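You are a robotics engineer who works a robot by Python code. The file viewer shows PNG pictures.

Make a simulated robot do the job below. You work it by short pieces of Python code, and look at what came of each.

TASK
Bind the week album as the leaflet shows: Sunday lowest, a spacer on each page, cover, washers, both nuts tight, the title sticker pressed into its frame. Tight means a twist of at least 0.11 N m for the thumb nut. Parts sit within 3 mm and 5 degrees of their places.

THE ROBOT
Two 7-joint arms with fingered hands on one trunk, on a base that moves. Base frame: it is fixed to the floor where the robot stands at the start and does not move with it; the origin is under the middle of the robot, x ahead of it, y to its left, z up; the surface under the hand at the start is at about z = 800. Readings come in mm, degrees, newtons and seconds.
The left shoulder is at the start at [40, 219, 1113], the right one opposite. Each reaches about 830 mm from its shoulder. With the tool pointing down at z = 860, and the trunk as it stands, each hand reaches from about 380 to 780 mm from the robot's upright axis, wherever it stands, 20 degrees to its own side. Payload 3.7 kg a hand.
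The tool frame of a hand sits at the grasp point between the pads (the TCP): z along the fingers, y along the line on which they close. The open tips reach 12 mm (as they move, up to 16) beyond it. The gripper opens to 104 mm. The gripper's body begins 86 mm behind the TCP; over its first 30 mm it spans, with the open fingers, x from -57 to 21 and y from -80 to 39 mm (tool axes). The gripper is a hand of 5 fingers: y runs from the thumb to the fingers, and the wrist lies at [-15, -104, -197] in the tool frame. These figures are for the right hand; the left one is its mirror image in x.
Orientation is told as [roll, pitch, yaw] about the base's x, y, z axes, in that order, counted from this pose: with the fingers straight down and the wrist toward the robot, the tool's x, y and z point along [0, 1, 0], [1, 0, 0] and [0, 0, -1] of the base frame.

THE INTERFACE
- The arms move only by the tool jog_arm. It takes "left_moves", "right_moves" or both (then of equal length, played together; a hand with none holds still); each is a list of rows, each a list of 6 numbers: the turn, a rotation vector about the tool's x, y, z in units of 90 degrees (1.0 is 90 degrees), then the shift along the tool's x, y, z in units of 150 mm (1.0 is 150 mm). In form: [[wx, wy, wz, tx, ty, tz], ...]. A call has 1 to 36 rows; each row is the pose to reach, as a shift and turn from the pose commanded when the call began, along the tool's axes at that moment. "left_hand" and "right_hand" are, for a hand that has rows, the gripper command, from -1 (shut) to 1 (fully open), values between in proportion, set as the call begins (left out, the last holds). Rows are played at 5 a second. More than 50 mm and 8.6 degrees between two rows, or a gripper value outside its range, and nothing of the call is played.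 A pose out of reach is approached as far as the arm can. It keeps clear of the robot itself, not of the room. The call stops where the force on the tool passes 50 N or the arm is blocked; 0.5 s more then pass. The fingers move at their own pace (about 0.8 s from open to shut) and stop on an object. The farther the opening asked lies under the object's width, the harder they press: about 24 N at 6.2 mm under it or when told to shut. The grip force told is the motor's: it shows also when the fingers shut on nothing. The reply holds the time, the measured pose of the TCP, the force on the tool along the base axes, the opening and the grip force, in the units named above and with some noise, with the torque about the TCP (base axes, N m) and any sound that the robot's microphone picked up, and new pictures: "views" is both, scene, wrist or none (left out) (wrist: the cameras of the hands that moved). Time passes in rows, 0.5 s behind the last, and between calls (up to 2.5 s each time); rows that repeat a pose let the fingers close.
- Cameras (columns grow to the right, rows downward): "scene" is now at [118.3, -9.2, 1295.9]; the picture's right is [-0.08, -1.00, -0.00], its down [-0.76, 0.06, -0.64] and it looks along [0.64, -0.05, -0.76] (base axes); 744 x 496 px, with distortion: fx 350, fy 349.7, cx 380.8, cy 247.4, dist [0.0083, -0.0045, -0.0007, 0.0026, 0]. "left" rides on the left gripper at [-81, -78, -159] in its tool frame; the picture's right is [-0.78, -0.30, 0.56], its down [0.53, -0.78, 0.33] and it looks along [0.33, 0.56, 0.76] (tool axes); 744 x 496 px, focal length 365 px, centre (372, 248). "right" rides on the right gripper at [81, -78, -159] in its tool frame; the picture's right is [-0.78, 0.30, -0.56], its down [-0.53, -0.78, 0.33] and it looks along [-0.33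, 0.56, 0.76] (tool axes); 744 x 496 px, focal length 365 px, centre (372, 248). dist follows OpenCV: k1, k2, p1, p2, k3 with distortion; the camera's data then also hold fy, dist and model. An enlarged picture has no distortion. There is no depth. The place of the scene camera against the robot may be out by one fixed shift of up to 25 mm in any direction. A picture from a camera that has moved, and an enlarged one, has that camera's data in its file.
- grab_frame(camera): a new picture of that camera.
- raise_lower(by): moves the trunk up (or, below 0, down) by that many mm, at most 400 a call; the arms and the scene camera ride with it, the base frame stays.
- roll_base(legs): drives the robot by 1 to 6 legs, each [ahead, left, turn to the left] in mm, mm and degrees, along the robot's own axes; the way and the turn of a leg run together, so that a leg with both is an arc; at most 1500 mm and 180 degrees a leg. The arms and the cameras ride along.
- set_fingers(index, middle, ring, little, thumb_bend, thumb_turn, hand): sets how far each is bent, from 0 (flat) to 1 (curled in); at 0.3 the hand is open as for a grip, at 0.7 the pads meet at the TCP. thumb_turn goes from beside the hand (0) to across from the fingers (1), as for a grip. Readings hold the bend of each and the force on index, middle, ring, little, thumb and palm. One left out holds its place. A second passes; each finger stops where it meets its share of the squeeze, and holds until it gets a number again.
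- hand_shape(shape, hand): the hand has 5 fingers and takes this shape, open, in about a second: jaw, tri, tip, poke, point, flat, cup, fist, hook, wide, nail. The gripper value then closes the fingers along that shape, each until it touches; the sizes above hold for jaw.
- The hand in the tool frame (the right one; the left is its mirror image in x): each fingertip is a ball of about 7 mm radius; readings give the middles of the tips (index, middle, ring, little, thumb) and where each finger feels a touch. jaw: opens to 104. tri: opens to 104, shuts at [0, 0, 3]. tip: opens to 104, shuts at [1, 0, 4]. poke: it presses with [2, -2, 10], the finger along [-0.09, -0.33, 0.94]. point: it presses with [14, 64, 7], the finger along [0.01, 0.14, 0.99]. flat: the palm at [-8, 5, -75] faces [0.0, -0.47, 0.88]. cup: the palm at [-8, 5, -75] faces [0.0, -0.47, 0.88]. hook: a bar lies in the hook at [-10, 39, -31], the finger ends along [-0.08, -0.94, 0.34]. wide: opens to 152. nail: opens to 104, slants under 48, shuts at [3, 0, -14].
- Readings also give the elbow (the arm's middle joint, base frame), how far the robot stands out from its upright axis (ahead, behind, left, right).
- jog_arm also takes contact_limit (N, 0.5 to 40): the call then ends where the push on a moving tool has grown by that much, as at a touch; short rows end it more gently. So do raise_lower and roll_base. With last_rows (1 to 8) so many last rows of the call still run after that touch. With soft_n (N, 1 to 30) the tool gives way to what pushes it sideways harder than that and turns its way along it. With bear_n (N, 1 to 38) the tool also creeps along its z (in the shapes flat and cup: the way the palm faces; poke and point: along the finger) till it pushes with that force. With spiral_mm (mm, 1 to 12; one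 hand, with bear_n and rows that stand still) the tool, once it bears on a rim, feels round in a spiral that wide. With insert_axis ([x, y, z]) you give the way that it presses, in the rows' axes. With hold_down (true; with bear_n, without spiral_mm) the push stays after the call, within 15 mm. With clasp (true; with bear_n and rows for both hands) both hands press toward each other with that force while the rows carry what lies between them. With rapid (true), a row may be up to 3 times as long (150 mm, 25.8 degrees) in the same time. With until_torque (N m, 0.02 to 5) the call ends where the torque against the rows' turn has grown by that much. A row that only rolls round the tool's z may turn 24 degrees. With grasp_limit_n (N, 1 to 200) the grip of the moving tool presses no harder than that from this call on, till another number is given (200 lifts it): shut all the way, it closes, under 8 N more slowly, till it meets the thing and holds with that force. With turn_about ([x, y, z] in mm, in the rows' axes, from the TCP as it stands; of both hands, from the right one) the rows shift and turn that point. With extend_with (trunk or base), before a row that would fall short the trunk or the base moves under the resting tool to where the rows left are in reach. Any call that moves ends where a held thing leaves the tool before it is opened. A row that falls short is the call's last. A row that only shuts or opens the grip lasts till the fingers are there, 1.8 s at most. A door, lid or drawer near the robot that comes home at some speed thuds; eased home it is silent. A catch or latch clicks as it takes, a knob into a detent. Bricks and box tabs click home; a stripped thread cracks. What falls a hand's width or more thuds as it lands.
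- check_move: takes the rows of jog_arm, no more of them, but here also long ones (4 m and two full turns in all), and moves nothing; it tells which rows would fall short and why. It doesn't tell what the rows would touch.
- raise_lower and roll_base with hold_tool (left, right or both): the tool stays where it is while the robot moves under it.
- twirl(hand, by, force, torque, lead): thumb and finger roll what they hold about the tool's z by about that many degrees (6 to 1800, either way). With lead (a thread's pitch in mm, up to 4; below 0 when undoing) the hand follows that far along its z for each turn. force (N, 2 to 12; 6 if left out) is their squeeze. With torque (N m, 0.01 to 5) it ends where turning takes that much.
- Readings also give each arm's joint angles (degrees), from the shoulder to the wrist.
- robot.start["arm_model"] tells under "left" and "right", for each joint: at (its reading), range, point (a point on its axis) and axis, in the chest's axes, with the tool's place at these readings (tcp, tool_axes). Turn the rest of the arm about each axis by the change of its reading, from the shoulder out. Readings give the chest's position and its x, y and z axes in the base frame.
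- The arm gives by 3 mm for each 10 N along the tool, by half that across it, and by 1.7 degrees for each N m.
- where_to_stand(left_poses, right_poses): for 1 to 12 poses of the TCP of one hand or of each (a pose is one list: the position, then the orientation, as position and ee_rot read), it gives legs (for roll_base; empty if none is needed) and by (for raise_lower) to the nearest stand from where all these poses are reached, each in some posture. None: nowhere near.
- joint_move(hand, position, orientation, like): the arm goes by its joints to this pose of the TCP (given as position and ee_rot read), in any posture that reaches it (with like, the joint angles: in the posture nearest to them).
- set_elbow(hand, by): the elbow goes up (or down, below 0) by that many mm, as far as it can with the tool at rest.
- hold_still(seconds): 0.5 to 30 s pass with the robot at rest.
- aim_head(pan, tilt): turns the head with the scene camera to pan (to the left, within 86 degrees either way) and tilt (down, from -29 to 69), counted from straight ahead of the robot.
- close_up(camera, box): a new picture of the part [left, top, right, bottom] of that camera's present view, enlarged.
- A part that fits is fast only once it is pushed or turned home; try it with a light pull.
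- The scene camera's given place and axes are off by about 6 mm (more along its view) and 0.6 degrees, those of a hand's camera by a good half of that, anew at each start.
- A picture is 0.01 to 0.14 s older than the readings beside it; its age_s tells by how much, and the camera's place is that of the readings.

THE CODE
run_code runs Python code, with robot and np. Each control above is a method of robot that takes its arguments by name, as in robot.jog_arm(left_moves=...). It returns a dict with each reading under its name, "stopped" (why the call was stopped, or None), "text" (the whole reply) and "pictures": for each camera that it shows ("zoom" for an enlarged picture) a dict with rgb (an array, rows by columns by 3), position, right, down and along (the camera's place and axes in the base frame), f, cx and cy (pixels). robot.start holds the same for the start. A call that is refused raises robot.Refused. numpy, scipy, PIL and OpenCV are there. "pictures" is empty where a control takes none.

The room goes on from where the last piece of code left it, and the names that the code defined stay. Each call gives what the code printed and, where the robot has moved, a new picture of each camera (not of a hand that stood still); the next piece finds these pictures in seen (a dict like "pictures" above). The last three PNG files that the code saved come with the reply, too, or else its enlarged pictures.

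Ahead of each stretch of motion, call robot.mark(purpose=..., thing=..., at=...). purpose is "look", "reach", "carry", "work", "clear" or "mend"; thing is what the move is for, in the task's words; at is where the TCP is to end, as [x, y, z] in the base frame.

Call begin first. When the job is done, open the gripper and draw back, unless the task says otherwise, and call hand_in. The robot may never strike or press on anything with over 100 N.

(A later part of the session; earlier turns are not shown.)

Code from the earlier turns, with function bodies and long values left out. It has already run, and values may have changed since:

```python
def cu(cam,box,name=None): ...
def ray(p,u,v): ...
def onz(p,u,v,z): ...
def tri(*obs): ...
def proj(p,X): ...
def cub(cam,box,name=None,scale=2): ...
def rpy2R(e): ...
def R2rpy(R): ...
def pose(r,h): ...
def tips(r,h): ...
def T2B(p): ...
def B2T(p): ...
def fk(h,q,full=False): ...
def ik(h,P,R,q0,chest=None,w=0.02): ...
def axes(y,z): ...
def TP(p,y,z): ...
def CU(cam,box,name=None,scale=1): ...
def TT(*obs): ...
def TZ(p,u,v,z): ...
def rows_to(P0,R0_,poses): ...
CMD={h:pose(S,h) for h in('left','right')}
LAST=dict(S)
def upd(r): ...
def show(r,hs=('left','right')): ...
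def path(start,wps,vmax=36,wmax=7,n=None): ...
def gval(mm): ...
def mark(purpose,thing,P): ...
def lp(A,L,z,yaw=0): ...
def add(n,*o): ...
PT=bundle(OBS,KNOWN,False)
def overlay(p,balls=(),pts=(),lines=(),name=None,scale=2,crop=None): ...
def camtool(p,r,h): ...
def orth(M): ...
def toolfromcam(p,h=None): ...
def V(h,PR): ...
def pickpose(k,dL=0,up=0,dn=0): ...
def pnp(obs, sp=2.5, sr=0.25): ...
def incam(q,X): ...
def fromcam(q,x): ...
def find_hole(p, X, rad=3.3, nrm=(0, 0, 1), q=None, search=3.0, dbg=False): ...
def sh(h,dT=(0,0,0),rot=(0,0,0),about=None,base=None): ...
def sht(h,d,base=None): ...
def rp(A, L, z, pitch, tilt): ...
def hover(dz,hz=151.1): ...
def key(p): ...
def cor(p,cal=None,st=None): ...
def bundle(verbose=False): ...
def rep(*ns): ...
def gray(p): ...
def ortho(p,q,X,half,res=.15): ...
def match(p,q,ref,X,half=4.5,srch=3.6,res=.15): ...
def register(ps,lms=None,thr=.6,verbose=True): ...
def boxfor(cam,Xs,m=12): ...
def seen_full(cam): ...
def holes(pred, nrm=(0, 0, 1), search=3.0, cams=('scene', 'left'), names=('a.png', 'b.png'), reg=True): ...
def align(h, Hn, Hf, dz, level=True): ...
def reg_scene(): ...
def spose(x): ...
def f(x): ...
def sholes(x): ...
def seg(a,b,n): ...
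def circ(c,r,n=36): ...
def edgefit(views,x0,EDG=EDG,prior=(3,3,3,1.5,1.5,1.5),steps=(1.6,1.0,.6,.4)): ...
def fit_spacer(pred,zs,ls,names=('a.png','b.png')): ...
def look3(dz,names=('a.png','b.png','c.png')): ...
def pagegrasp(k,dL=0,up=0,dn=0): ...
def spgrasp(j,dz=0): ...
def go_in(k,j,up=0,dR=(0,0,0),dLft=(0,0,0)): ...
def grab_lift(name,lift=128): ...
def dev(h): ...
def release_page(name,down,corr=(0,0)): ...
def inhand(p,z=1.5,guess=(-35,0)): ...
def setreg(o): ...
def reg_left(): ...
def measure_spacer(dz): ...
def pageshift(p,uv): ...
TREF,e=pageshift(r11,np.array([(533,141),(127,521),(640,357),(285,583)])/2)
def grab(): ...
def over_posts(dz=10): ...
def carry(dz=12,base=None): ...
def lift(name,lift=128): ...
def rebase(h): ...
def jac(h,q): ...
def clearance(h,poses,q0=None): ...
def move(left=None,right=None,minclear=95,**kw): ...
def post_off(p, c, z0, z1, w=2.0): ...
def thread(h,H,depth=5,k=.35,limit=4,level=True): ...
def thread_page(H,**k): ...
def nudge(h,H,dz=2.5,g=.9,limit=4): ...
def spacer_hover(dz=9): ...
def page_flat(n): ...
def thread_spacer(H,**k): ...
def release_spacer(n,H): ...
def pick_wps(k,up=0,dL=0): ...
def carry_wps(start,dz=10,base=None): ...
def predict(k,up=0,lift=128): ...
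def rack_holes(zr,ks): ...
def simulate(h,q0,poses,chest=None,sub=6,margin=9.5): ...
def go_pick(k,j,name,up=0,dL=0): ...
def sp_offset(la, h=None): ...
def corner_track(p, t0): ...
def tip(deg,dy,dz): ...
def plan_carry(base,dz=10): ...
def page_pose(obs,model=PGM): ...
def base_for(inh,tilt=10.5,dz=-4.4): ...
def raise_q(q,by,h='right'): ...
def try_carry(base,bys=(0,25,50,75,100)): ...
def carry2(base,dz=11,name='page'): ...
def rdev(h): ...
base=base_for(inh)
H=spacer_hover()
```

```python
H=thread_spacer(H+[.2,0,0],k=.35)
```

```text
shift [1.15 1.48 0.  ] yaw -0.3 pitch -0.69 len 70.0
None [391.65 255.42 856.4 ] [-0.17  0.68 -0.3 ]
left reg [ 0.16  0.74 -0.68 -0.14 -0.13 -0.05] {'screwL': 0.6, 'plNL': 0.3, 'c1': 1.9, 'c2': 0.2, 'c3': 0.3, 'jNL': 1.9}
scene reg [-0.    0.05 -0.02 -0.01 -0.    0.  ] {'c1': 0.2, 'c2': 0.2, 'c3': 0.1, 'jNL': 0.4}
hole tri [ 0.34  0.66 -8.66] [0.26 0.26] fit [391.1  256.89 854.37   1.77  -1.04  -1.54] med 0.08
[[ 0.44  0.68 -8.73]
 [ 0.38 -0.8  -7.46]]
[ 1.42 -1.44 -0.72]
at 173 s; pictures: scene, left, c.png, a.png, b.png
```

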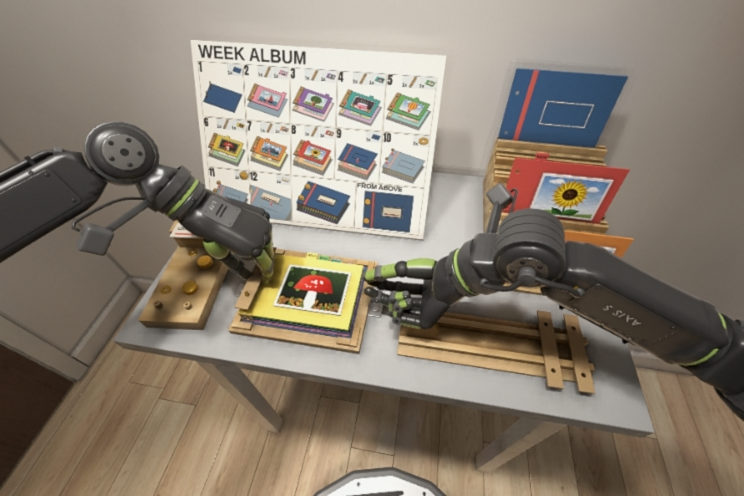

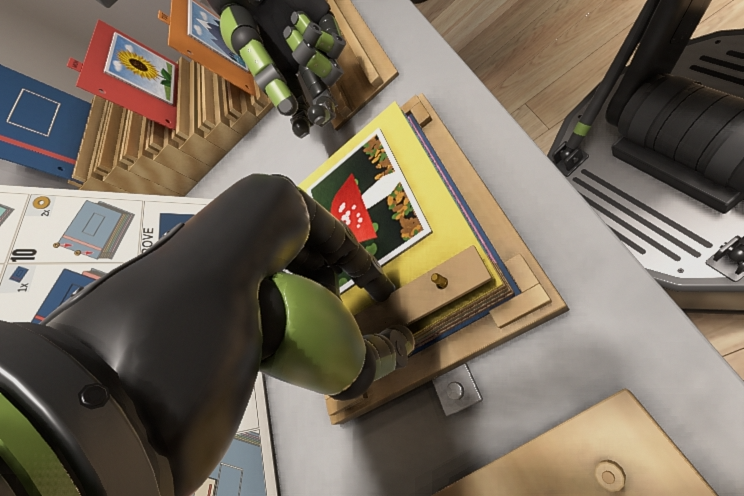

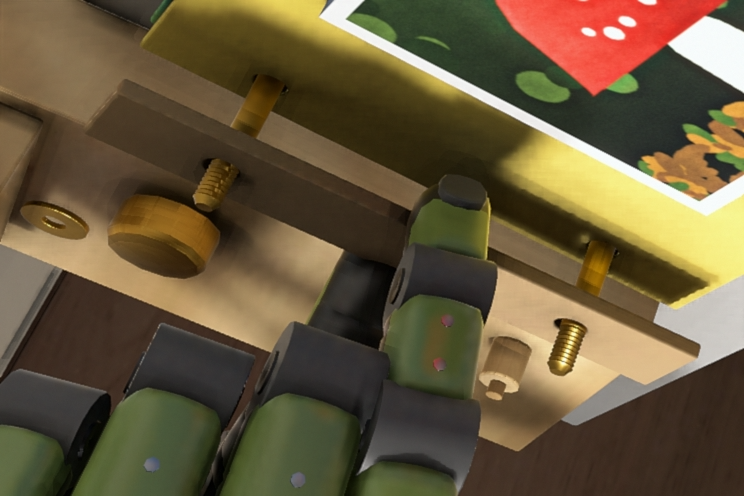

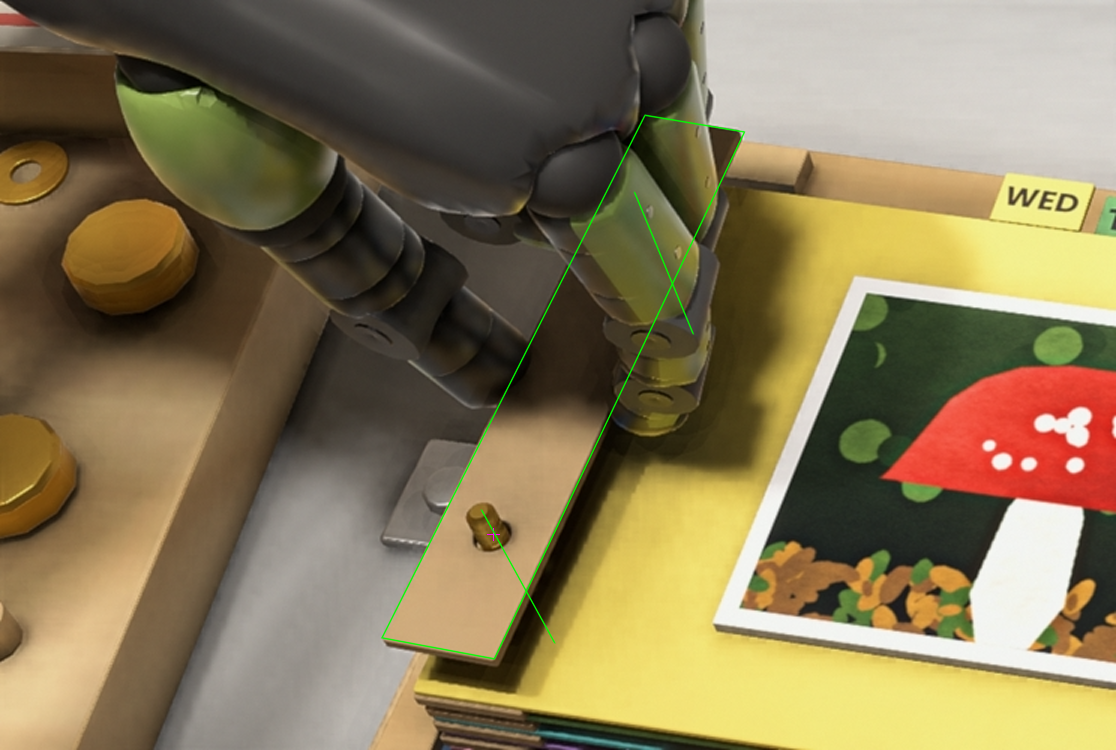

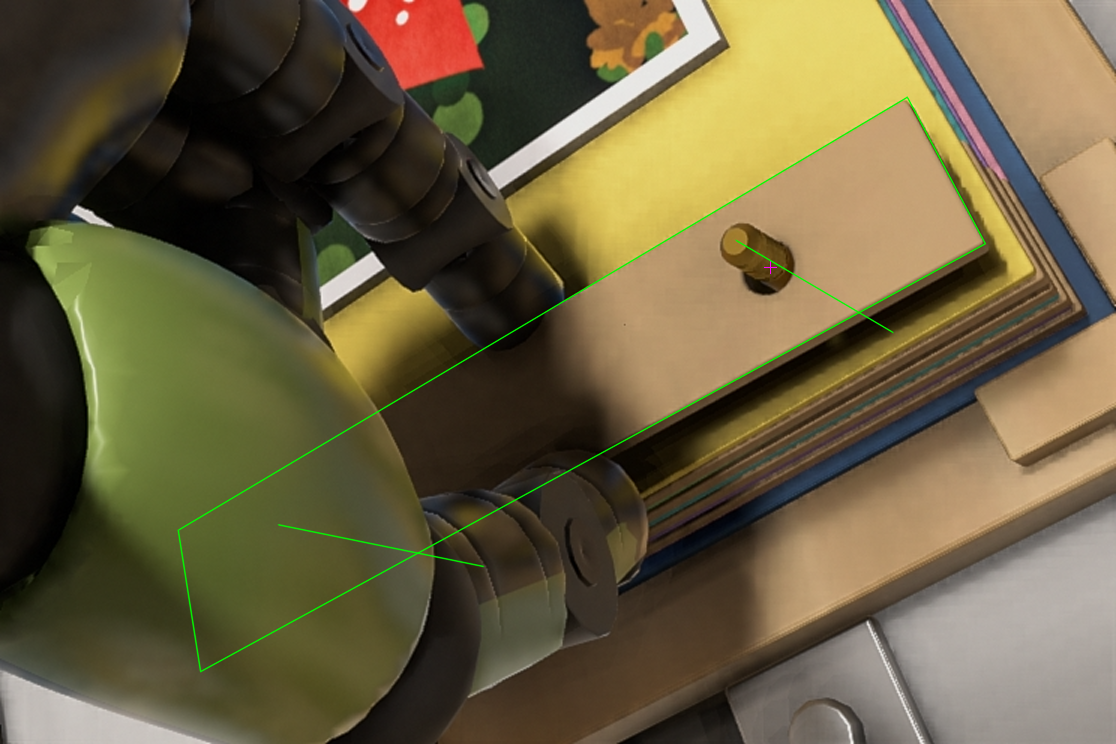

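```python
r=release_spacer(5,H)
```

```text
None [390.2  255.89 850.2 ] [ 0.04 -0.61  1.4 ]
at 177 s; pictures: scene, left, a.png, c.png
```

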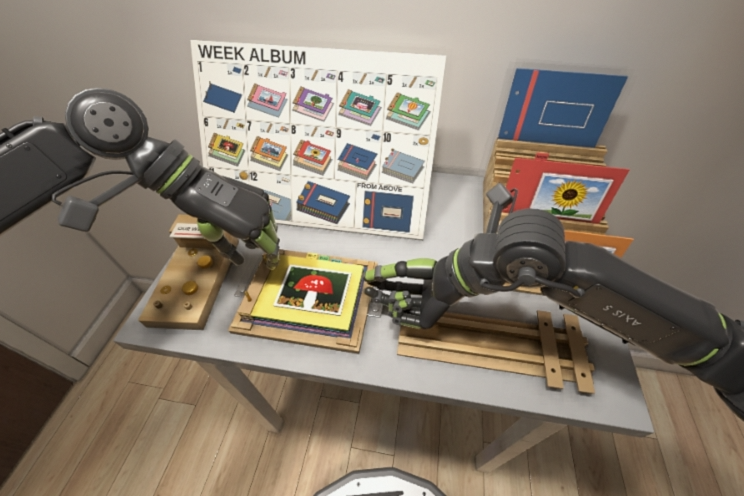

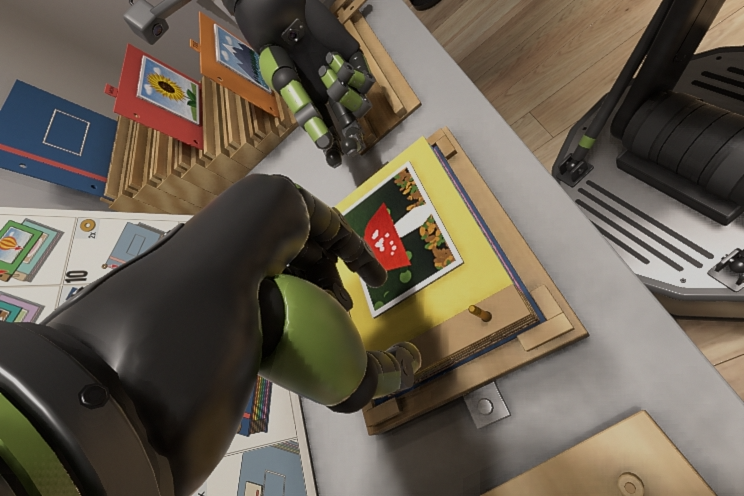

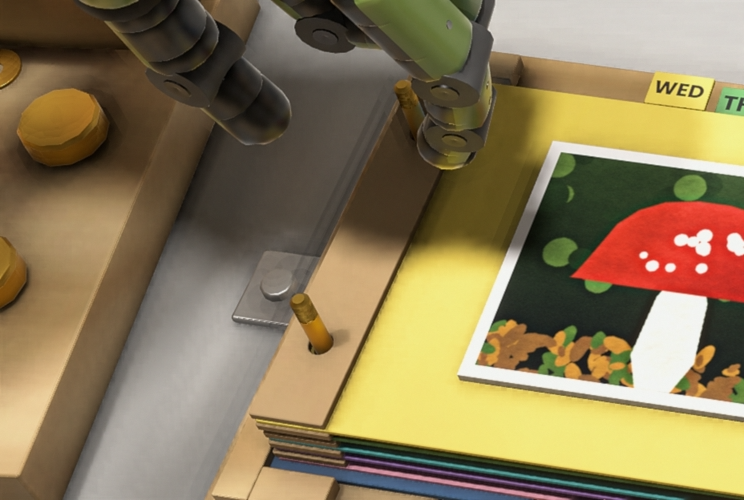

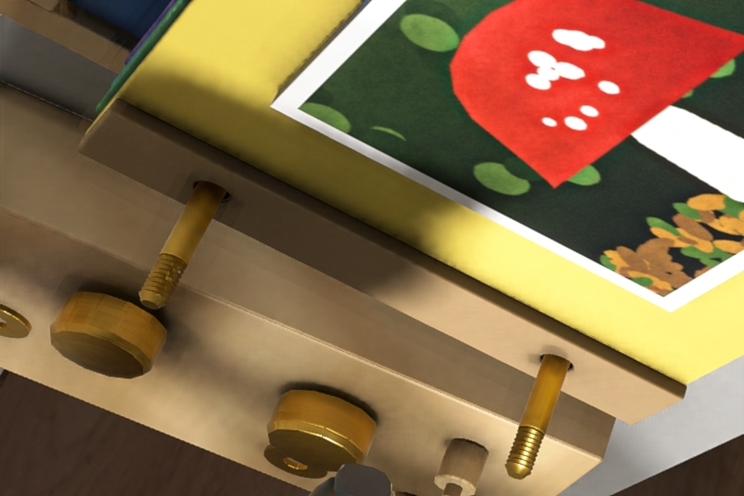

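```python
for up in (3,6):
    wr=pick_wps(0,up,0);pp=path(CMD['right'],wr+[pagegrasp(0,0,up)])
    c,Q,E=clearance('right',pp);print(up,c,Q[-1].round(),E[-1].round());
print(np.round(E))
print(B2T(PT['oTR']),B2T(pagegrasp(0,0,3)[0]))
```

```text
3 142.8477657489691 [ 167.  146. -147.   89.  -62.   67. -166.] [  95. -391.  857.]
6 144.11920065468124 [ 167.  146. -147.   89.  -62.   67. -165.] [  95. -392.  858.]
[[ 284. -382.  937.]
 [ 272. -408.  954.]
 [ 252. -441.  980.]
 [ 227. -471. 1015.]
 [ 200. -495. 1062.]
 [ 178. -506. 1127.]
 [ 156. -506. 1171.]
 [ 129. -508. 1183.]
 [ 104. -510. 1182.]
 [  84. -512. 1175.]
 [  72. -514. 1163.]
 [  57. -516. 1131.]
 [  43. -513. 1077.]
 [  38. -499. 1016.]
 [  45. -473.  954.]
 [  66. -431.  894.]
 [  92. -411.  874.]
 [  97. -401.  865.]
 [  95. -392.  858.]]
[ 492.6  -279.7   922.66] [ 482.67 -273.2   867.39]
at 177 s; pictures: none, as the robot has not moved
```

```python
print(np.round(Q))
print([j['range'] for j in robot.start['arm_model']['right']['joints']] if 'joints' in robot.start['arm_model']['right'] else robot.start['arm_model']['right'])
print(robot.check_move(right_moves=rows_to(*CMD['right'],pp))['text'])
```

```text
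[[  36.   47.  -48.  128. -112.   66.  -12.]
 [  35.   53.  -45.  130. -106.   64.  -16.]
 [  32.   61.  -41.  132.  -99.   60.  -22.]
 [  28.   70.  -37.  133.  -90.   55.  -30.]
 [  21.   81.  -33.  133.  -80.   46.  -42.]
 [  16.   94.  -35.  132.  -65.   35.  -61.]
 [  21.  103.  -47.  131.  -46.   28.  -86.]
 [  33.  108.  -62.  129.  -32.   28. -109.]
 [  44.  110.  -75.  125.  -22.   30. -128.]
 [  53.  112.  -86.  121.  -15.   33. -143.]
 [  60.  113.  -94.  117.  -10.   37. -156.]
 [  77.  113. -107.  112.  -12.   41. -161.]
 [ 101.  116. -124.  106.  -21.   46. -161.]
 [ 123.  122. -136.   99.  -31.   53. -161.]
 [ 141.  129. -142.   93.  -41.   61. -162.]
 [ 156.  139. -142.   88.  -54.   70. -163.]
 [ 165.  142. -146.   85.  -57.   70. -168.]
 [ 167.  144. -147.   87.  -59.   68. -167.]
 [ 167.  146. -147.   89.  -62.   67. -165.]]
{'at': [1.89, 111.81, 30.9, 122.63, -78.14, 75.45, -136.81], 'range': [[-66.0, 170.0], [-23.0, 147.0], [-147.0, 147.0], [2.0, 144.0], [-164.0, 164.0], [-115.0, 115.0], [-172.0, 172.0]], 'point': [[38.7, -149.1, 0.8], [38.7, -217.6, 0.9], [37.5, -305.9, 36.4], [51.5, -508.1, 129.2], [127.4, -459.7, 162.0], [269.8, -328.0, 206.8], [303.0, -328.1, 162.9]], 'axis': [[0.0, -1.0, 0.0013], [-0.9994, 0.0, -0.0342], [-0.0127, -0.9279, 0.3726], [-0.5404, 0.3199, 0.7782], [0.7154, 0.6615, 0.2248], [-0.5445, 0.7295, -0.4139], [0.6035, -0.002, -0.7973]], 'slides': [False, False, False, False, False, False, False], 'tcp': [374.7, -313.4, 9.8], 'tool_axes': [[0.0017, 1.0, -0.0012], [1.0, -0.0017, 0.0022], [0.0021, -0.0012, -1.0]]}
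every row is in reach
right fingertips at the last pose, as now bent (base frame): [[421.0, -378.0, 879.0], [419.0, -378.0, 861.0], [385.0, -431.0, 848.0], [381.0, -437.0, 837.0], [397.0, -375.0, 874.0]]
at 177 s; pictures: scene
```

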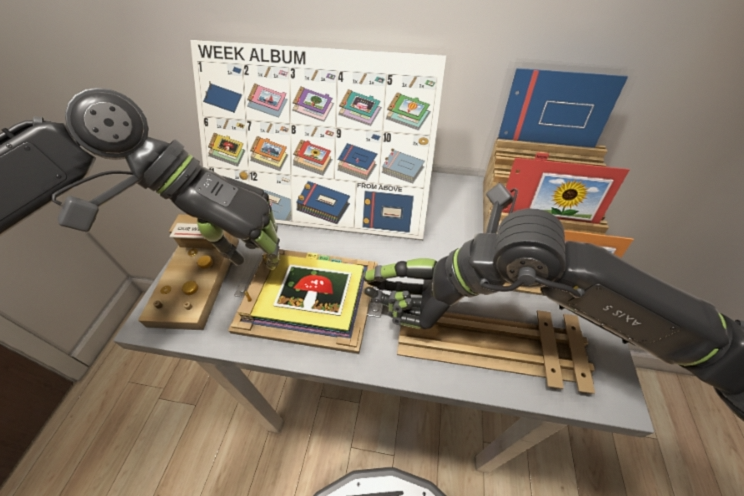

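```python
import itertools
g=pagegrasp(0,-24,3);A,L,z=B2T(g[0]);res=[]
for p1,p2,A2,L2,z2,p3,A3 in itertools.product((86,70,55),(48,30,15,5),(397,415),(-268,-220),(925,900),(16,0),(444,465)):
    wr=[rp(392,-45,912,p1,8),rp(A2,L2,z2,p2,3),rp(A3,-330,z+10,p3,0),g]
    pp=path(CMD['right'],wr);c,Q,E=clearance('right',pp)
    res.append((np.abs(np.diff(Q,axis=0)).sum(),c,Q[:,1].max(),(p1,p2,A2,L2,z2,p3,A3),Q[-1].round(),E[-1].round(),len(pp)))
res.sort(key=lambda x:x[0])
for x in res[:12]: print(x)
print(sum(x[4][1]<90 for x in res),len(res))
```

```text
(np.float64(443.40267269670755), np.float64(144.17657241929467), np.float64(116.20188700916475), (55, 48, 397, -220, 925, 16, 465), array([  15.,   88.,  -63.,   85., -143.,  -58.,  -50.]), array([ 181., -504., 1085.]), 18)
(np.float64(445.0689419122258), np.float64(144.5072885148152), np.float64(110.70258420255996), (55, 48, 397, -220, 900, 16, 465), array([  19.,   88.,  -67.,   85., -143.,  -58.,  -50.]), array([ 182., -504., 1086.]), 18)
(np.float64(450.106845243576), np.float64(144.4803979948431), np.float64(112.4268511355631), (55, 48, 415, -220, 900, 16, 465), array([   3.,   87.,  -51.,   85., -144.,  -57.,  -49.]), array([ 179., -504., 1083.]), 18)
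(np.float64(450.51722221218796), np.float64(144.56707196459698), np.float64(114.23944572754127), (55, 48, 397, -268, 900, 16, 465), array([  16.,   88.,  -64.,   85., -143.,  -58.,  -50.]), array([ 181., -504., 1086.]), 19)
(np.float64(453.08385307267486), np.float64(144.30812606617332), np.float64(110.80100554305537), (55, 48, 397, -220, 900, 16, 444), array([  21.,   88.,  -70.,   85., -143.,  -58.,  -50.]), array([ 182., -504., 1086.]), 19)
(np.float64(454.3990085182115), np.float64(143.98935362625113), np.float64(116.15781535846445), (55, 48, 397, -220, 925, 16, 444), array([  18.,   88.,  -66.,   85., -143.,  -58.,  -50.]), array([ 182., -504., 1086.]), 19)
(np.float64(455.93433419222947), np.float64(144.32495393682584), np.float64(118.97797265500161), (55, 48, 397, -268, 925, 16, 465), array([  14.,   88.,  -62.,   85., -143.,  -58.,  -50.]), array([ 181., -504., 1085.]), 19)
(np.float64(458.7900372241699), np.float64(144.55168852853762), np.float64(115.28776306328939), (55, 48, 415, -268, 900, 16, 465), array([   5.,   88.,  -53.,   85., -144.,  -57.,  -50.]), array([ 179., -504., 1084.]), 19)
(np.float64(459.2452254669005), np.float64(144.2929132313234), np.float64(112.6072257036754), (55, 48, 415, -220, 900, 16, 444), array([   6.,   88.,  -54.,   85., -144.,  -57.,  -50.]), array([ 179., -504., 1084.]), 19)
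(np.float64(462.2692266495107), np.float64(144.38843993940606), np.float64(114.45970608119929), (55, 48, 397, -268, 900, 16, 444), array([  18.,   88.,  -67.,   85., -143.,  -58.,  -50.]), array([ 182., -504., 1086.]), 20)
(np.float64(467.3141564728021), np.float64(144.15548420136545), np.float64(119.23903924511218), (55, 48, 397, -268, 925, 16, 444), array([  16.,   88.,  -65.,   85., -143.,  -58.,  -50.]), array([ 181., -504., 1086.]), 20)
(np.float64(470.24528250978165), np.float64(144.37977927525526), np.float64(115.33270034303699), (55, 48, 415, -268, 900, 16, 444), array([   8.,   88.,  -56.,   85., -144.,  -57.,  -50.]), array([ 180., -504., 1084.]), 20)
183 384
at 177 s; pictures: none, as the robot has not moved
```

```python
res.sort(key=lambda x:x[2])
for x in res[:14]: print(round(x[0]),round(x[1]),round(x[2]),*x[3:])
for q0 in ([20,40,20,90,-77,70,-160],[0,60,0,90,-77,70,-160]):
    q,e,el=ik('right',*pagegrasp(0,0,3),np.array(q0,float),chest=(np.array(LAST['chest position']),np.array(LAST['chest axes']).T));print(q.round(),e,B2T(el))
```

```text
1041 61 83 (55, 5, 415, -268, 900, 0, 465) [  12.   15.   60.   85.  -95.  102. -161.] [ 183. -280.  818.] 18
944 61 85 (55, 5, 397, -268, 900, 0, 465) [  12.   15.   60.   85.  -95.  102. -161.] [ 183. -280.  818.] 18
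1523 147 87 (55, 15, 397, -220, 900, 16, 444) [ -30.   83.  -11.   85. -154.  -54.  -43.] [ 159. -507. 1063.] 18
803 147 87 (55, 5, 415, -220, 900, 16, 444) [ -30.   83.  -11.   85. -154.  -54.  -43.] [ 159. -507. 1063.] 19
913 125 87 (55, 5, 397, -220, 900, 16, 444) [  -5.   28.   42.   85.  -72.   80. -163.] [ 119. -358.  837.] 20
686 147 87 (55, 5, 397, -220, 900, 0, 465) [ -33.   80.   -6.   85. -158.  -53.  -40.] [ 151. -507. 1053.] 19
988 60 87 (55, 5, 397, -220, 900, 0, 444) [  12.   15.   60.   85.  -95.  102. -161.] [ 184. -279.  818.] 19
680 147 87 (55, 5, 415, -220, 925, 0, 444) [ -32.   81.   -7.   85. -157.  -53.  -41.] [ 153. -507. 1056.] 19
927 123 87 (55, 5, 397, -220, 900, 16, 465) [  -5.   27.   42.   85.  -73.   81. -163.] [ 120. -356.  836.] 20
692 147 88 (55, 5, 415, -220, 925, 0, 465) [ -32.   81.   -7.   85. -157.  -53.  -41.] [ 153. -507. 1057.] 19
1003 131 89 (55, 5, 397, -220, 925, 0, 465) [  -7.   29.   40.   85.  -70.   78. -164.] [ 114. -366.  841.] 20
1011 130 89 (55, 5, 415, -220, 900, 0, 465) [  -6.   29.   41.   85.  -70.   79. -164.] [ 115. -365.  841.] 19
989 143 89 (55, 5, 415, -220, 900, 0, 444) [  -9.   32.   38.   85.  -66.   75. -165.] [ 107. -380.  850.] 19
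906 123 89 (55, 5, 415, -268, 900, 16, 465) [  -5.   27.   42.   85.  -73.   81. -163.] [ 120. -357.  836.] 19
[  -6.   26.   40.   89.  -74.   77. -162.] 0.0010053591610884283 [ 112.25 -349.24  831.65]
[  -6.   26.   40.   89.  -74.   77. -162.] 0.001005370497425133 [ 112.25 -349.24  831.65]
at 177 s; pictures: none, as the robot has not moved
```

```python
def trip(par,k=0,up=3,liftmm=70):
    p1,p2,A2,L2,z2,p3,A3=par
    g=pagegrasp(k,-24,up);A,L,z=B2T(g[0])
    wr=[rp(392,-45,912,p1,8),rp(A2,L2,z2,p2,3),rp(A3,-330,z+10,p3,0),g]
    pp=path(CMD['right'],wr);n1=len(pp);g2=pagegrasp(k,0,up);pp+=path(g,[g2]);lf=sht('right',(liftmm,0,0),base=g2);pp+=path(g2,[lf]);n2=len(pp)
    A,L,z=B2T(lf[0]);mid=sh('right',(18,-95,112),base=base)
    pp+=path(lf,[rp(A-.45*(A-400),-200,max(z-5,1000),42,2),mid,sh('right',(3,-25,46),base=base),sh('right',(0,0,15),base=base),sh('right',(0,0,-15),base=base)])
    c,Q,E=clearance('right',pp);return c,Q,E,n1,n2
res.sort(key=lambda x:x[0])
for x in res[:3]:
    c,Q,E,n1,n2=trip(x[3]);print(x[3],c,np.abs(np.diff(Q,axis=0)).sum(),np.abs(np.diff(Q,axis=0)).max())
c,Q,E,n1,n2=trip(res[0][3]);print(np.c_[Q,E].round())
```

```text
(55, 48, 397, -220, 925, 16, 465) 144.17657241929467 1091.6223763809799 23.72326128354692
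(55, 48, 397, -220, 900, 16, 465) 144.5072885148152 1100.4722382954897 23.723261283545497
(55, 48, 415, -220, 900, 16, 465) 144.4803979948431 1085.6882259102638 23.723261283546123
[[  36.   46.  -49.  128. -117.   66.  -11.  285. -375.  932.]
 [  35.   49.  -49.  132. -121.   63.  -13.  277. -391.  938.]
 [  32.   54.  -47.  136. -125.   60.  -15.  263. -413.  950.]
 [  28.   60.  -46.  139. -129.   54.  -18.  244. -439.  969.]
 [  23.   70.  -43.  141. -132.   43.  -20.  219. -471. 1005.]
 [  17.   82.  -41.  142. -133.   29.  -21.  194. -497. 1062.]
 [  13.   94.  -43.  140. -135.   13.  -20.  177. -506. 1125.]
 [  12.  104.  -48.  138. -136.   -1.  -20.  164. -503. 1175.]
 [  10.  111.  -52.  134. -137.  -14.  -19.  157. -495. 1212.]
 [   8.  115.  -55.  129. -140.  -26.  -19.  154. -487. 1232.]
 [   8.  116.  -58.  122. -142.  -35.  -19.  154. -486. 1237.]
 [   8.  114.  -61.  114. -144.  -42.  -22.  154. -491. 1223.]
 [  10.  109.  -64.  106. -144.  -48.  -27.  157. -499. 1197.]
 [  11.  103.  -65.   97. -144.  -54.  -32.  162. -505. 1169.]
 [  12.   98.  -65.   90. -144.  -58.  -37.  168. -508. 1140.]
 [  13.   93.  -65.   84. -144.  -61.  -42.  174. -507. 1112.]
 [  14.   89.  -64.   84. -143.  -59.  -47.  179. -505. 1094.]
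 [  15.   88.  -63.   85. -143.  -58.  -50.  181. -504. 1085.]
 [  15.   88.  -63.   86. -143.  -56.  -51.  181. -504. 1085.]
 [  15.   88.  -63.   88. -142.  -55.  -52.  182. -504. 1085.]
 [  15.   87.  -63.   89. -142.  -54.  -53.  182. -504. 1084.]
 [  16.   90.  -62.   91. -142.  -53.  -51.  179. -505. 1096.]
 [  17.   92.  -61.   93. -141.  -52.  -50.  176. -506. 1108.]
 [  18.   94.  -61.   95. -141.  -51.  -48.  173. -507. 1119.]
 [  18.   96.  -60.   96. -141.  -50.  -46.  170. -508. 1130.]
 [  18.   98.  -59.   99. -142.  -48.  -43.  166. -508. 1144.]
 [  18.  103.  -58.  104. -142.  -45.  -37.  158. -506. 1167.]
 [  16.  108.  -55.  110. -143.  -40.  -29.  151. -501. 1195.]
 [  13.  113.  -51.  115. -143.  -37.  -20.  148. -493. 1222.]
 [  10.  117.  -46.  119. -143.  -34.  -12.  150. -482. 1246.]
 [   5.  121.  -40.  123. -143.  -31.   -5.  159. -470. 1266.]
 [  -1.  125.  -34.  126. -142.  -28.    3.  171. -454. 1285.]
 [  -6.  130.  -28.  128. -139.  -27.   10.  186. -433. 1306.]
 [ -11.  136.  -22.  130. -136.  -26.   17.  202. -406. 1327.]
 [ -13.  137.  -14.  131. -144.  -23.   34.  211. -395. 1332.]
 [ -17.  138.   -5.  131. -157.  -20.   57.  225. -387. 1332.]
 [ -22.  141.    4.  131. -164.  -19.   75.  243. -367. 1335.]
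 [ -26.  145.   12.  130. -164.  -17.   84.  261. -343. 1339.]
 [ -32.  147.   19.  131. -164.  -11.   87.  284. -325. 1331.]
 [ -40.  147.   25.  130. -164.   -4.   87.  313. -316. 1307.]
 [ -49.  147.   31.  129. -155.    3.   77.  339. -308. 1277.]
 [ -60.  147.   40.  127. -134.   11.   53.  367. -300. 1234.]
 [ -66.  147.   42.  125. -139.   14.   54.  377. -297. 1210.]
 [ -66.  147.   41.  124. -149.   13.   62.  377. -297. 1209.]]
at 177 s; pictures: none, as the robot has not moved
```

```python
print({k:B2T(PT[k]).round() for k in ['oTR','pTR','kTR','rTR','gTR']})
HP=np.array([[x,y,z] for x in(-58,24) for y,z in((-15,11),(20,11),(-45,-50),(42,-25),(-80,-100),(42,-100))]+[[81+a,-78+b,-159] for a in(-25,25) for b in(-25,25)]+[[-15+a,-104+b,-197] for a in(-50,50) for b in(-50,50)],float)
HP[:2,0]=-20
def boxd(X,lo,hi): return np.linalg.norm(np.maximum(np.maximum(np.array(lo)-X,X-np.array(hi)),0),axis=-1).min()
def handclear(pp):
    X=np.array([B2T(P+HP@R.T) for P,R in pp]).reshape(-1,3)
    return min(boxd(X,[474,-281,800],[495,-114,936]),boxd(X,[570,-281,800],[600,-114,980]),boxd(X,[270,-308,700],[760,450,803]),boxd(X,[300,-260,800],[420,40,820]))
rng=np.random.default_rng(0);g=pagegrasp(0,-24,3);res=[]
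for i in range(260):
    par=(rng.uniform(60,88),rng.uniform(390,430),rng.uniform(-290,-200),rng.uniform(890,990),rng.uniform(5,55),rng.uniform(450,530),rng.uniform(-370,-315),rng.uniform(870,940),rng.uniform(-5,20))
    wr=[rp(390,-45,912,par[0],8),rp(*par[1:5],3),rp(*par[5:9],0),g];pp=path(CMD['right'],wr)
    hc=handclear(pp[:-2])
    if hc<18: continue
    c,Q,E=clearance('right',pp)
    res.append((round(np.abs(np.diff(Q,axis=0)).sum()),round(c),round(hc),round(Q[:,1].max()),np.round(par),Q[-1].round(),E[-1].round(),len(pp)))
ok=[x for x in res if x[5][5]>0 and x[5][1]<80];ok.sort(key=lambda x:x[0]);print(len(res),len(ok))
for x in ok[:10]: print(*x)
```

```text
{'oTR': array([ 493., -280.,  923.]), 'pTR': array([ 527., -280.,  938.]), 'kTR': array([ 630., -281.,  979.]), 'rTR': array([ 596., -281.,  965.]), 'gTR': array([ 563., -281.,  951.])}
39 1
1493 150 18 113 [  86.  429. -289.  976.   54.  527. -362.  938.   17.] [ -17.   41.   29.   85.  -51.   65. -172.] [  93. -424.  885.] 21
at 177 s; pictures: none, as the robot has not moved
```

```python
def shift_q(q,by,h='right'):
    q=np.array(q,float);z0=jac(h,q)[3][3][2];s=np.sign(by)
    for _ in range(900):
        p,R,J,pts=jac(h,q)
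        if (pts[3][2]-z0-by)*s>=0: break
        n=np.linalg.svd(J)[2][-1];q=q+.3*s*n*np.sign((jac(h,q+.1*n)[3][3]-pts[3])[2])
    return q
g=pagegrasp(0,-24,3);A,L,z=B2T(g[0]);out=[]
for L1,p1,by in itertools.product((-45,-110,-170),(80,60,45),(-60,-100,-140)):
    w1=[rp(392,-20,905,87,8),rp(395,L1,915,p1,6)] if L1<-60 else [rp(392,L1,912,p1,8)]
    pa=path(CMD['right'],w1);c1,Q1,E1=clearance('right',pa);q=shift_q(Q1[-1],by)
    pb=path(w1[-1],[rp(405,-275,915,25,3),rp(A-30,-330,z+12,6,0),g]);c,Q,E=clearance('right',pb,q)
    out.append((round(np.abs(np.diff(np.vstack([Q1,q,Q]),axis=0)).sum()),round(c),round(handclear(pa+pb[:-2])),(L1,p1,by),round(Q[:,1].max()),round(np.abs(np.diff(np.vstack([q,Q]),axis=0)).max()),q.round(),Q[-1].round(),E[-1].round()))
out.sort(key=lambda x:x[0])
for x in out: print(*x)
```

```text
683 89 17 (-45, 80, -140) 48 17 [   5.   47.   -2.  134. -101.   80.  -39.] [   4.   20.   51.   85.  -85.   92. -161.] [ 150. -315.  821.]
692 95 17 (-45, 80, -100) 59 18 [  6.  56.  -8. 134. -98.  70. -37.] [   2.   22.   50.   85.  -82.   90. -161.] [ 143. -323.  823.]
727 104 17 (-45, 80, -60) 74 23 [  9.  64. -15. 134. -96.  61. -36.] [  -0.   23.   47.   85.  -79.   87. -161.] [ 135. -333.  826.]
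743 99 14 (-45, 60, -140) 53 17 [  -7.   52.   -1.  141. -116.   61.  -47.] [   1.   22.   48.   85.  -81.   88. -161.] [ 140. -328.  825.]
769 102 14 (-45, 60, -100) 64 17 [  -6.   61.   -7.  141. -116.   52.  -42.] [   0.   23.   48.   85.  -80.   88. -161.] [ 137. -331.  826.]
824 92 14 (-45, 60, -60) 77 30 [  -2.   69.  -14.  141. -117.   44.  -37.] [   3.   21.   50.   85.  -84.   91. -161.] [ 147. -319.  822.]
866 153 19 (-110, 60, -60) 145 20 [ 103.   98. -126.  136.  -87.   24.  -64.] [ 169.  145. -145.   85.  -62.   72. -167.] [ 102. -394.  860.]
876 100 13 (-45, 45, -140) 54 18 [ -16.   48.    0.  143. -128.   50.  -57.] [   1.   23.   48.   85.  -81.   88. -161.] [ 139. -328.  825.]
889 151 20 (-170, 80, -100) 146 14 [ 113.  103. -126.  125.  -61.   51.  -74.] [ 169.  146. -144.   85.  -63.   72. -166.] [ 103. -390.  857.]
901 153 20 (-170, 80, -60) 145 17 [ 78. 101. -96. 125. -54.  44. -80.] [ 169.  145. -145.   85.  -62.   72. -167.] [ 102. -393.  859.]
903 155 19 (-110, 60, -100) 145 18 [ 131.  104. -150.  136.  -90.   32.  -64.] [ 168.  145. -145.   85.  -61.   71. -167.] [ 101. -396.  861.]
908 104 13 (-45, 45, -60) 76 35 [ -12.   67.  -11.  143. -139.   36.  -36.] [  -0.   23.   47.   85.  -79.   87. -161.] [ 135. -334.  827.]
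912 150 20 (-110, 80, -60) 146 14 [ 147.   98. -160.  130.  -72.   45.  -58.] [ 169.  146. -144.   85.  -63.   73. -166.] [ 103. -389.  856.]
916 104 13 (-45, 45, -100) 66 25 [ -15.   58.   -5.  143. -132.   42.  -47.] [  -0.   23.   47.   85.  -79.   87. -161.] [ 135. -334.  827.]
924 150 20 (-170, 80, -140) 146 14 [ 134.  109. -141.  125.  -67.   59.  -70.] [ 169.  146. -144.   85.  -63.   73. -166.] [ 103. -390.  857.]
926 154 19 (-170, 60, -60) 145 16 [  86.  106. -109.  130.  -59.   28.  -96.] [ 168.  145. -145.   85.  -62.   72. -167.] [ 101. -394.  860.]
937 150 19 (-170, 60, -100) 146 14 [ 109.  110. -126.  130.  -68.   36.  -88.] [ 169.  146. -144.   85.  -63.   73. -166.] [ 104. -389.  856.]
953 154 19 (-110, 60, -140) 145 18 [ 143.  111. -157.  136.  -92.   41.  -64.] [ 168.  145. -145.   85.  -61.   71. -167.] [ 101. -395.  861.]
961 149 19 (-170, 60, -140) 146 14 [ 124.  115. -136.  130.  -74.   44.  -84.] [ 170.  146. -144.   85.  -63.   73. -166.] [ 104. -388.  855.]
978 151 19 (-170, 45, -60) 146 16 [ 103.  112. -128.  132.  -63.   21. -109.] [ 169.  146. -144.   85.  -63.   72. -166.] [ 103. -390.  857.]
989 150 20 (-110, 80, -100) 146 25 [ 158.  106. -166.  130.  -77.   53.  -55.] [ 169.  146. -144.   85.  -63.   73. -166.] [ 103. -389.  856.]
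1007 152 19 (-170, 45, -100) 146 14 [ 117.  117. -137.  132.  -73.   30. -101.] [ 169.  146. -145.   85.  -62.   72. -167.] [ 102. -392.  858.]
1035 154 19 (-170, 45, -140) 145 15 [ 128.  124. -141.  132.  -80.   38.  -97.] [ 168.  145. -145.   85.  -61.   71. -167.] [ 101. -395.  861.]
1046 150 20 (-110, 80, -140) 146 30 [ 163.  114. -167.  130.  -82.   62.  -54.] [ 169.  146. -144.   85.  -63.   73. -166.] [ 103. -389.  856.]
1106 148 19 (-110, 45, -60) 147 22 [ 120.  105. -147.  138. -107.   17.  -64.] [ 170.  147. -144.   85.  -64.   73. -166.] [ 104. -387.  855.]
1138 152 19 (-110, 45, -100) 146 18 [ 133.  112. -155.  138. -103.   25.  -70.] [ 169.  146. -145.   85.  -62.   72. -167.] [ 102. -392.  858.]
1193 152 19 (-110, 45, -140) 146 18 [ 141.  120. -158.  138. -102.   34.  -74.] [ 169.  146. -145.   85.  -62.   72. -167.] [ 102. -392.  858.]
at 177 s; pictures: none, as the robot has not moved
```

```python
def cl_list(Q,h='right'):
    cp,cR=np.array(LAST['chest position']),np.array(LAST['chest axes']).T;o=[]
    for q in Q:
        pts=B2T(cp+fk(h,q,True)[2]@cR.T)
        o.append(min(boxd((a+(b-a)*t)[None],[272,-308,760],[760,450,803]) for t in np.linspace(0,.7,5) for a,b in((pts[3],pts[5]),(pts[3],pts[1]))))
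    return np.array(o)
w1=[rp(392,-45,912,82,8)];pa=path(CMD['right'],w1);c1,Q1,E1=clearance('right',pa);q=shift_q(Q1[-1],-90)
w2=[rp(408,-275,925,28,3),rp(A-28,-332,z+14,7,0),g];pb=path(w1[-1],w2);g2=pagegrasp(0,0,3);pb+=path(g,[g2]);lf=sht('right',(70,0,0),base=g2);pb+=path(g2,[lf])
A_,L_,z_=B2T(lf[0]);mid=sh('right',(18,-95,112),base=base)
pb+=path(lf,[rp(A_-.45*(A_-400),-200,975,42,2),mid]);c,Q,E=clearance('right',pb,q)
print(Q1[-1].round(),E1[-1].round(),q.round(),cl_list([q]),handclear(pa+pb[:12]))
print(np.c_[Q,E,cl_list(Q),[B2T(x[0]) for x in pb]].round().astype(int))
```

```text
[ 25.  75. -36. 133. -90.  49. -35.] [ 216. -482. 1033.] [  8.  57. -10. 133. -96.  69. -36.] [185.47] 16.73120855665104
[[   0   60   -3  135  -95   66  -40  176 -463  954  199  390  -61  914]
 [ -14   61   11  136  -93   62  -49  139 -477  963  210  387  -89  917]
 [ -27   55   26  136  -91   63  -62   93 -474  950  210  385 -122  920]
 [ -33   49   35  135  -88   64  -75   58 -463  935  208  386 -154  922]
 [ -35   44   40  132  -84   65  -88   34 -449  922  207  389 -183  924]
 [ -35   40   44  127  -80   66 -101   20 -437  911  206  394 -211  925]
 [ -34   37   46  122  -76   67 -113   16 -425  899  206  399 -237  925]
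 [ -31   34   48  117  -72   69 -124   19 -416  889  205  405 -262  925]
 [ -28   33   49  110  -69   72 -135   29 -408  879  205  412 -286  923]
 [ -23   32   49  102  -66   75 -146   45 -400  869  196  422 -306  913]
 [ -18   32   47   93  -64   78 -158   69 -394  860  184  437 -325  898]
 [  -3   26   51   84  -76   90 -162  126 -348  832  129  462 -327  877]
 [  -1   24   49   84  -78   88 -162  133 -338  828  112  476 -308  870]
 [   0   23   47   85  -79   87 -161  135 -334  827  104  483 -297  867]
 [   0   22   47   86  -80   86 -161  133 -329  824  100  483 -289  867]
 [  -1   22   46   88  -80   85 -160  131 -325  822   96  483 -281  867]
 [  -1   21   46   89  -81   85 -160  130 -320  820   92  483 -273  867]
 [   0   22   46   91  -81   84 -157  133 -324  822   95  485 -273  885]
 [   0   23   46   93  -81   84 -154  137 -329  825   99  488 -273  902]
 [   1   24   46   95  -81   84 -151  142 -333  828  103  490 -273  919]
 [   2   25   46   96  -81   84 -148  147 -338  831  108  493 -273  937]
 [   1   26   45   99  -82   84 -143  143 -342  832  113  488 -269  941]
 [  -1   27   45  103  -83   84 -135  136 -349  834  122  481 -261  948]
 [  -3   28   44  108  -85   84 -125  130 -358  838  132  472 -249  957]
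 [  -4   30   43  113  -86   85 -114  126 -366  843  141  463 -233  964]
 [  -5   32   41  117  -88   85 -103  127 -375  848  148  456 -216  971]
 [  -4   34   38  121  -90   86  -93  132 -383  855  152  450 -196  976]
 [  -3   36   35  125  -91   87  -81  141 -391  862  153  445 -174  980]
 [   0   39   29  128  -92   88  -70  156 -398  871  153  439 -148  984]
 [   5   42   22  130  -94   89  -58  177 -402  882  152  432 -120  988]
 [  11   43   14  132  -95   91  -45  205 -401  893  145  426  -89  991]
 [  20   43    3  133  -96   93  -33  238 -389  902  132  419  -56  993]
 [  29   40   -6  132  -98   96  -22  270 -365  908  120  413  -22  995]
 [  34   37  -12  131  -99   98  -15  290 -344  911  114  409    2  995]
 [  37   35  -15  130  -99   99  -12  299 -333  912  112  408   14  995]]
at 177 s; pictures: none, as the robot has not moved
```

```python
mark('reach','Tuesday page and spacer',g2[0])
r=move(left=[lp(383,150,912)],right=w1,lg=25,quiet=True);print(r['stopped'],r['right_joint angles'],B2T(r['right_elbow']))
r=upd(robot.set_elbow(hand='right',by=-90));print(r['stopped'],r['right_joint angles'],B2T(r['right_elbow']))
s_=B2T(spgrasp(5)[0]);wl=[lp(374,0,912),lp(s_[0]+1,s_[1]+12,872),spgrasp(5,24)]
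n=max(len(path(CMD['left'],wl)),len(path(CMD['right'],w2)));a=path(CMD['left'],wl,n=n);b=path(CMD['right'],w2,n=n)
gap=[B2T(x[0])[1]-45-B2T(y[0])[1]-11 for x,y in zip(a,b)];print('gap',np.round(gap))
c,Q,E=clearance('right',b);print(c,Q[:,1].max(),Q[-1].round(),E[-1].round())
t=robot.check_move(left_moves=rows_to(*CMD['left'],a),right_moves=rows_to(*CMD['right'],b))['text'];print(t.split('\n')[0])
if min(gap)>25 and 'every row' in t and Q[:,1].max()<80 and c>95:
    r=move(left=wl,right=w2,views='both')
    reg_scene();ra=CU('right',[180,220,440,400],'a.png');la=CU('left',[320,225,560,405],'b.png');zs=CU('scene',[485,200,665,320],'c.png')
    print(sp_offset(la),dev('right'),dev('left'))
```

```text
None [25.9, 73.3, -36.0, 133.6, -92.0, 50.7, -32.9] [ 219.43 -482.56 1027.4 ]
None [9.5, 57.7, -11.9, 133.5, -97.3, 68.7, -34.7] [ 201.71 -448.69  947.  ]
gap [142. 146. 150. 153. 153. 152. 149. 145. 140. 131. 122.  99.  70.  57.]
107.44542683953753 63.24988684327809 [  -1.   24.   46.   85.  -78.   86. -161.] [ 132. -338.  827.]
every row is in reach
t 184.1 stopped None chest [1.2, -3.0, 1108.5]
left T [ 364.44 -182.69  846.5 ] err [5.34 1.81 1.6 ] [-0.4 -0.2 -0.1] F [ 0.46 -0.2  -0.1 ] M [ 0.01  0.01 -0.03] gap 23.5 gf 0.1 [0.0, 0.1, 0.0, 0.1, 0.1, 0.0]
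   q [77.7, -12.5, -89.6, 79.5, 86.3, -54.2, -14.8] elb [ 295.  208. 1043.] tips [[0.2, 20.1, 3.7], [8.5, -4.5, -48.3], [25.0, -7.2, -54.9], [36.1, -8.0, -62.1], [-0.2, -19.1, 3.3]]
right T [ 487.63 -297.47  868.8 ] err [ 4.96 -0.27  1.41] [ 0.3  -0.1   0.06] F [0.12 0.34 0.  ] M [0.02 0.01 0.03] gap 10.2 gf 0.0 [0.0, 0.1, 0.0, 0.0, 0.1, 0.0]
   q [-8.9, 32.2, 37.1, 86.1, -66.0, 73.9, -164.0] elb [ 109. -384.  851.] tips [[8.8, 11.2, 3.8], [-9.1, 11.7, 3.6], [-24.7, -7.6, -55.8], [-35.6, -8.1, -62.1], [0.1, -11.7, 2.2]]
scene reg [ 0.02  0.08 -0.03 -0.01  0.   -0.  ] {'c1': 0.3, 'c2': 0.1, 'c3': 0.1, 'jNL': 0.1}
(array([-1.43, -0.56]), np.float64(26.63040893795437), np.float32(9.263191)) [1.26 0.33 1.31] [1.84 0.51 2.5 ]
at 184 s; pictures: scene, right, left, a.png, b.png, c.png
```

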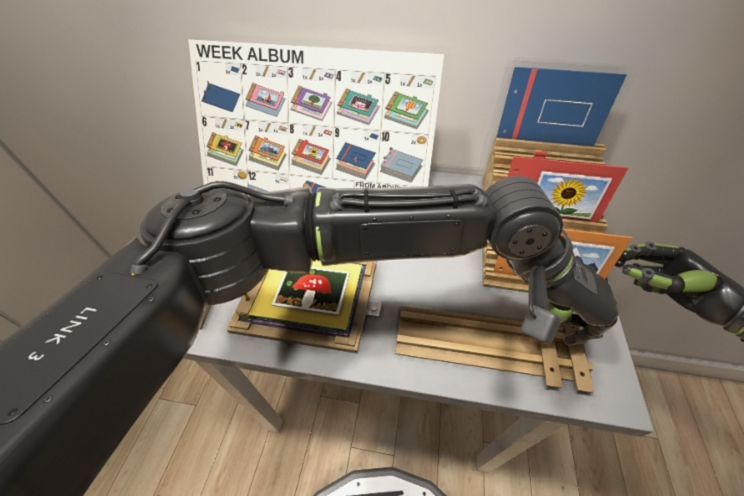

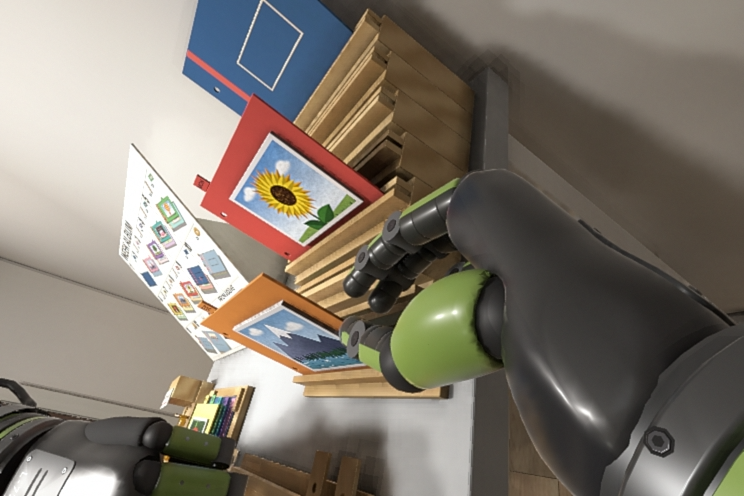

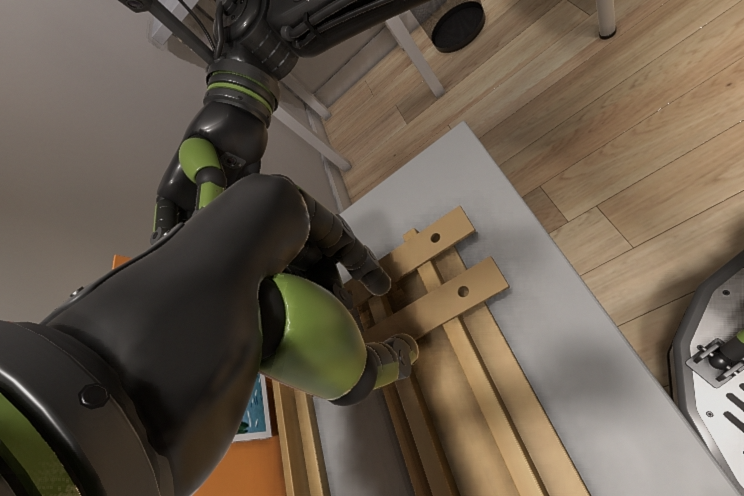

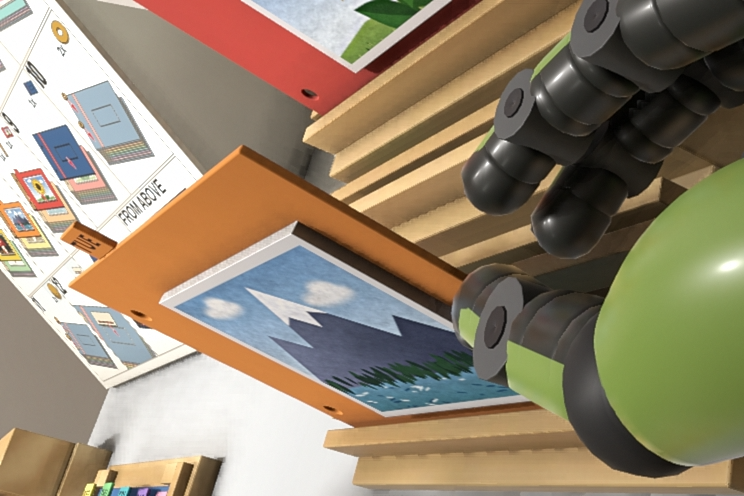

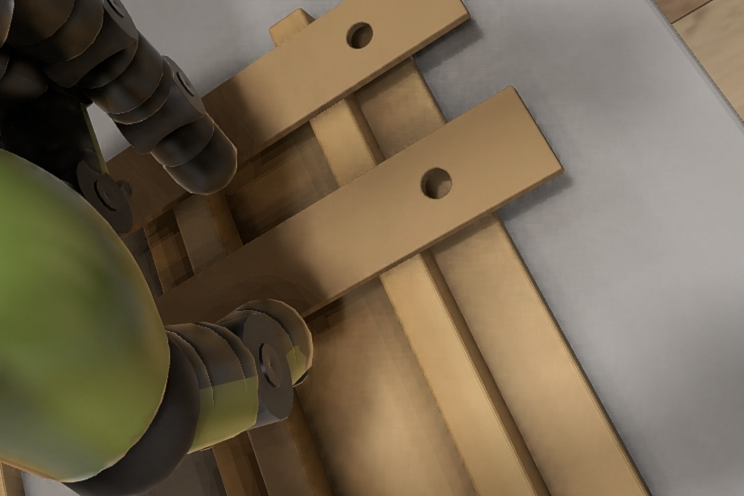

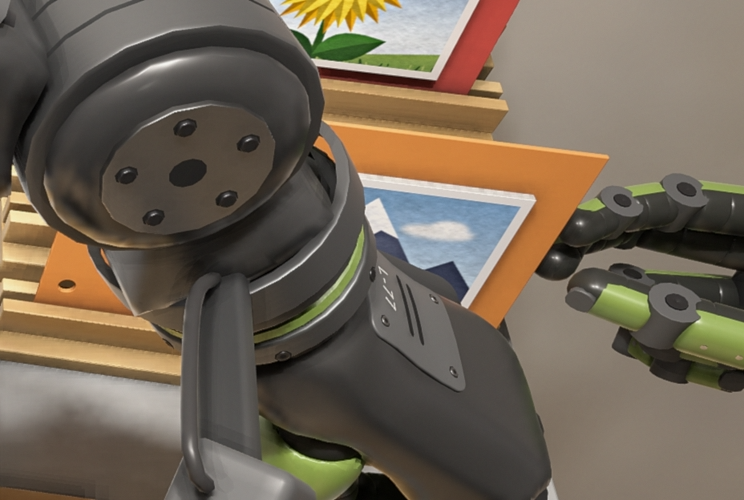

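```python
Pc,Rc=toolfromcam(ra);print(B2T(Pc))
for o in [((zs,609,158),(ra,241,150)),((zs,536,200),(ra,291,234)),((zs,67,286),(ra,333,411))]:
    X,e=TT(*o);print(X,e,Rc.T@(T2B(X)-Pc))
t,e=pageshift(ra,[(241,150),(69,286),(291,234),(142,316)]);print(t-TREF,e)
```

```text
[ 485.59 -295.49  871.79]
[ 490.   -277.48  922.88] [0.13 0.13] [51.08 -2.83 18.35]
[ 484.01 -261.5   904.63] [0.01 0.01] [32.05 -6.16 34.21]
[ 478.69 -121.73  832.25] [0.15 0.15] [-41.3   -1.05 173.48]
[-8.6   3.02 38.52] 1.795574630867236
at 184 s; pictures: none, as the robot has not moved
```

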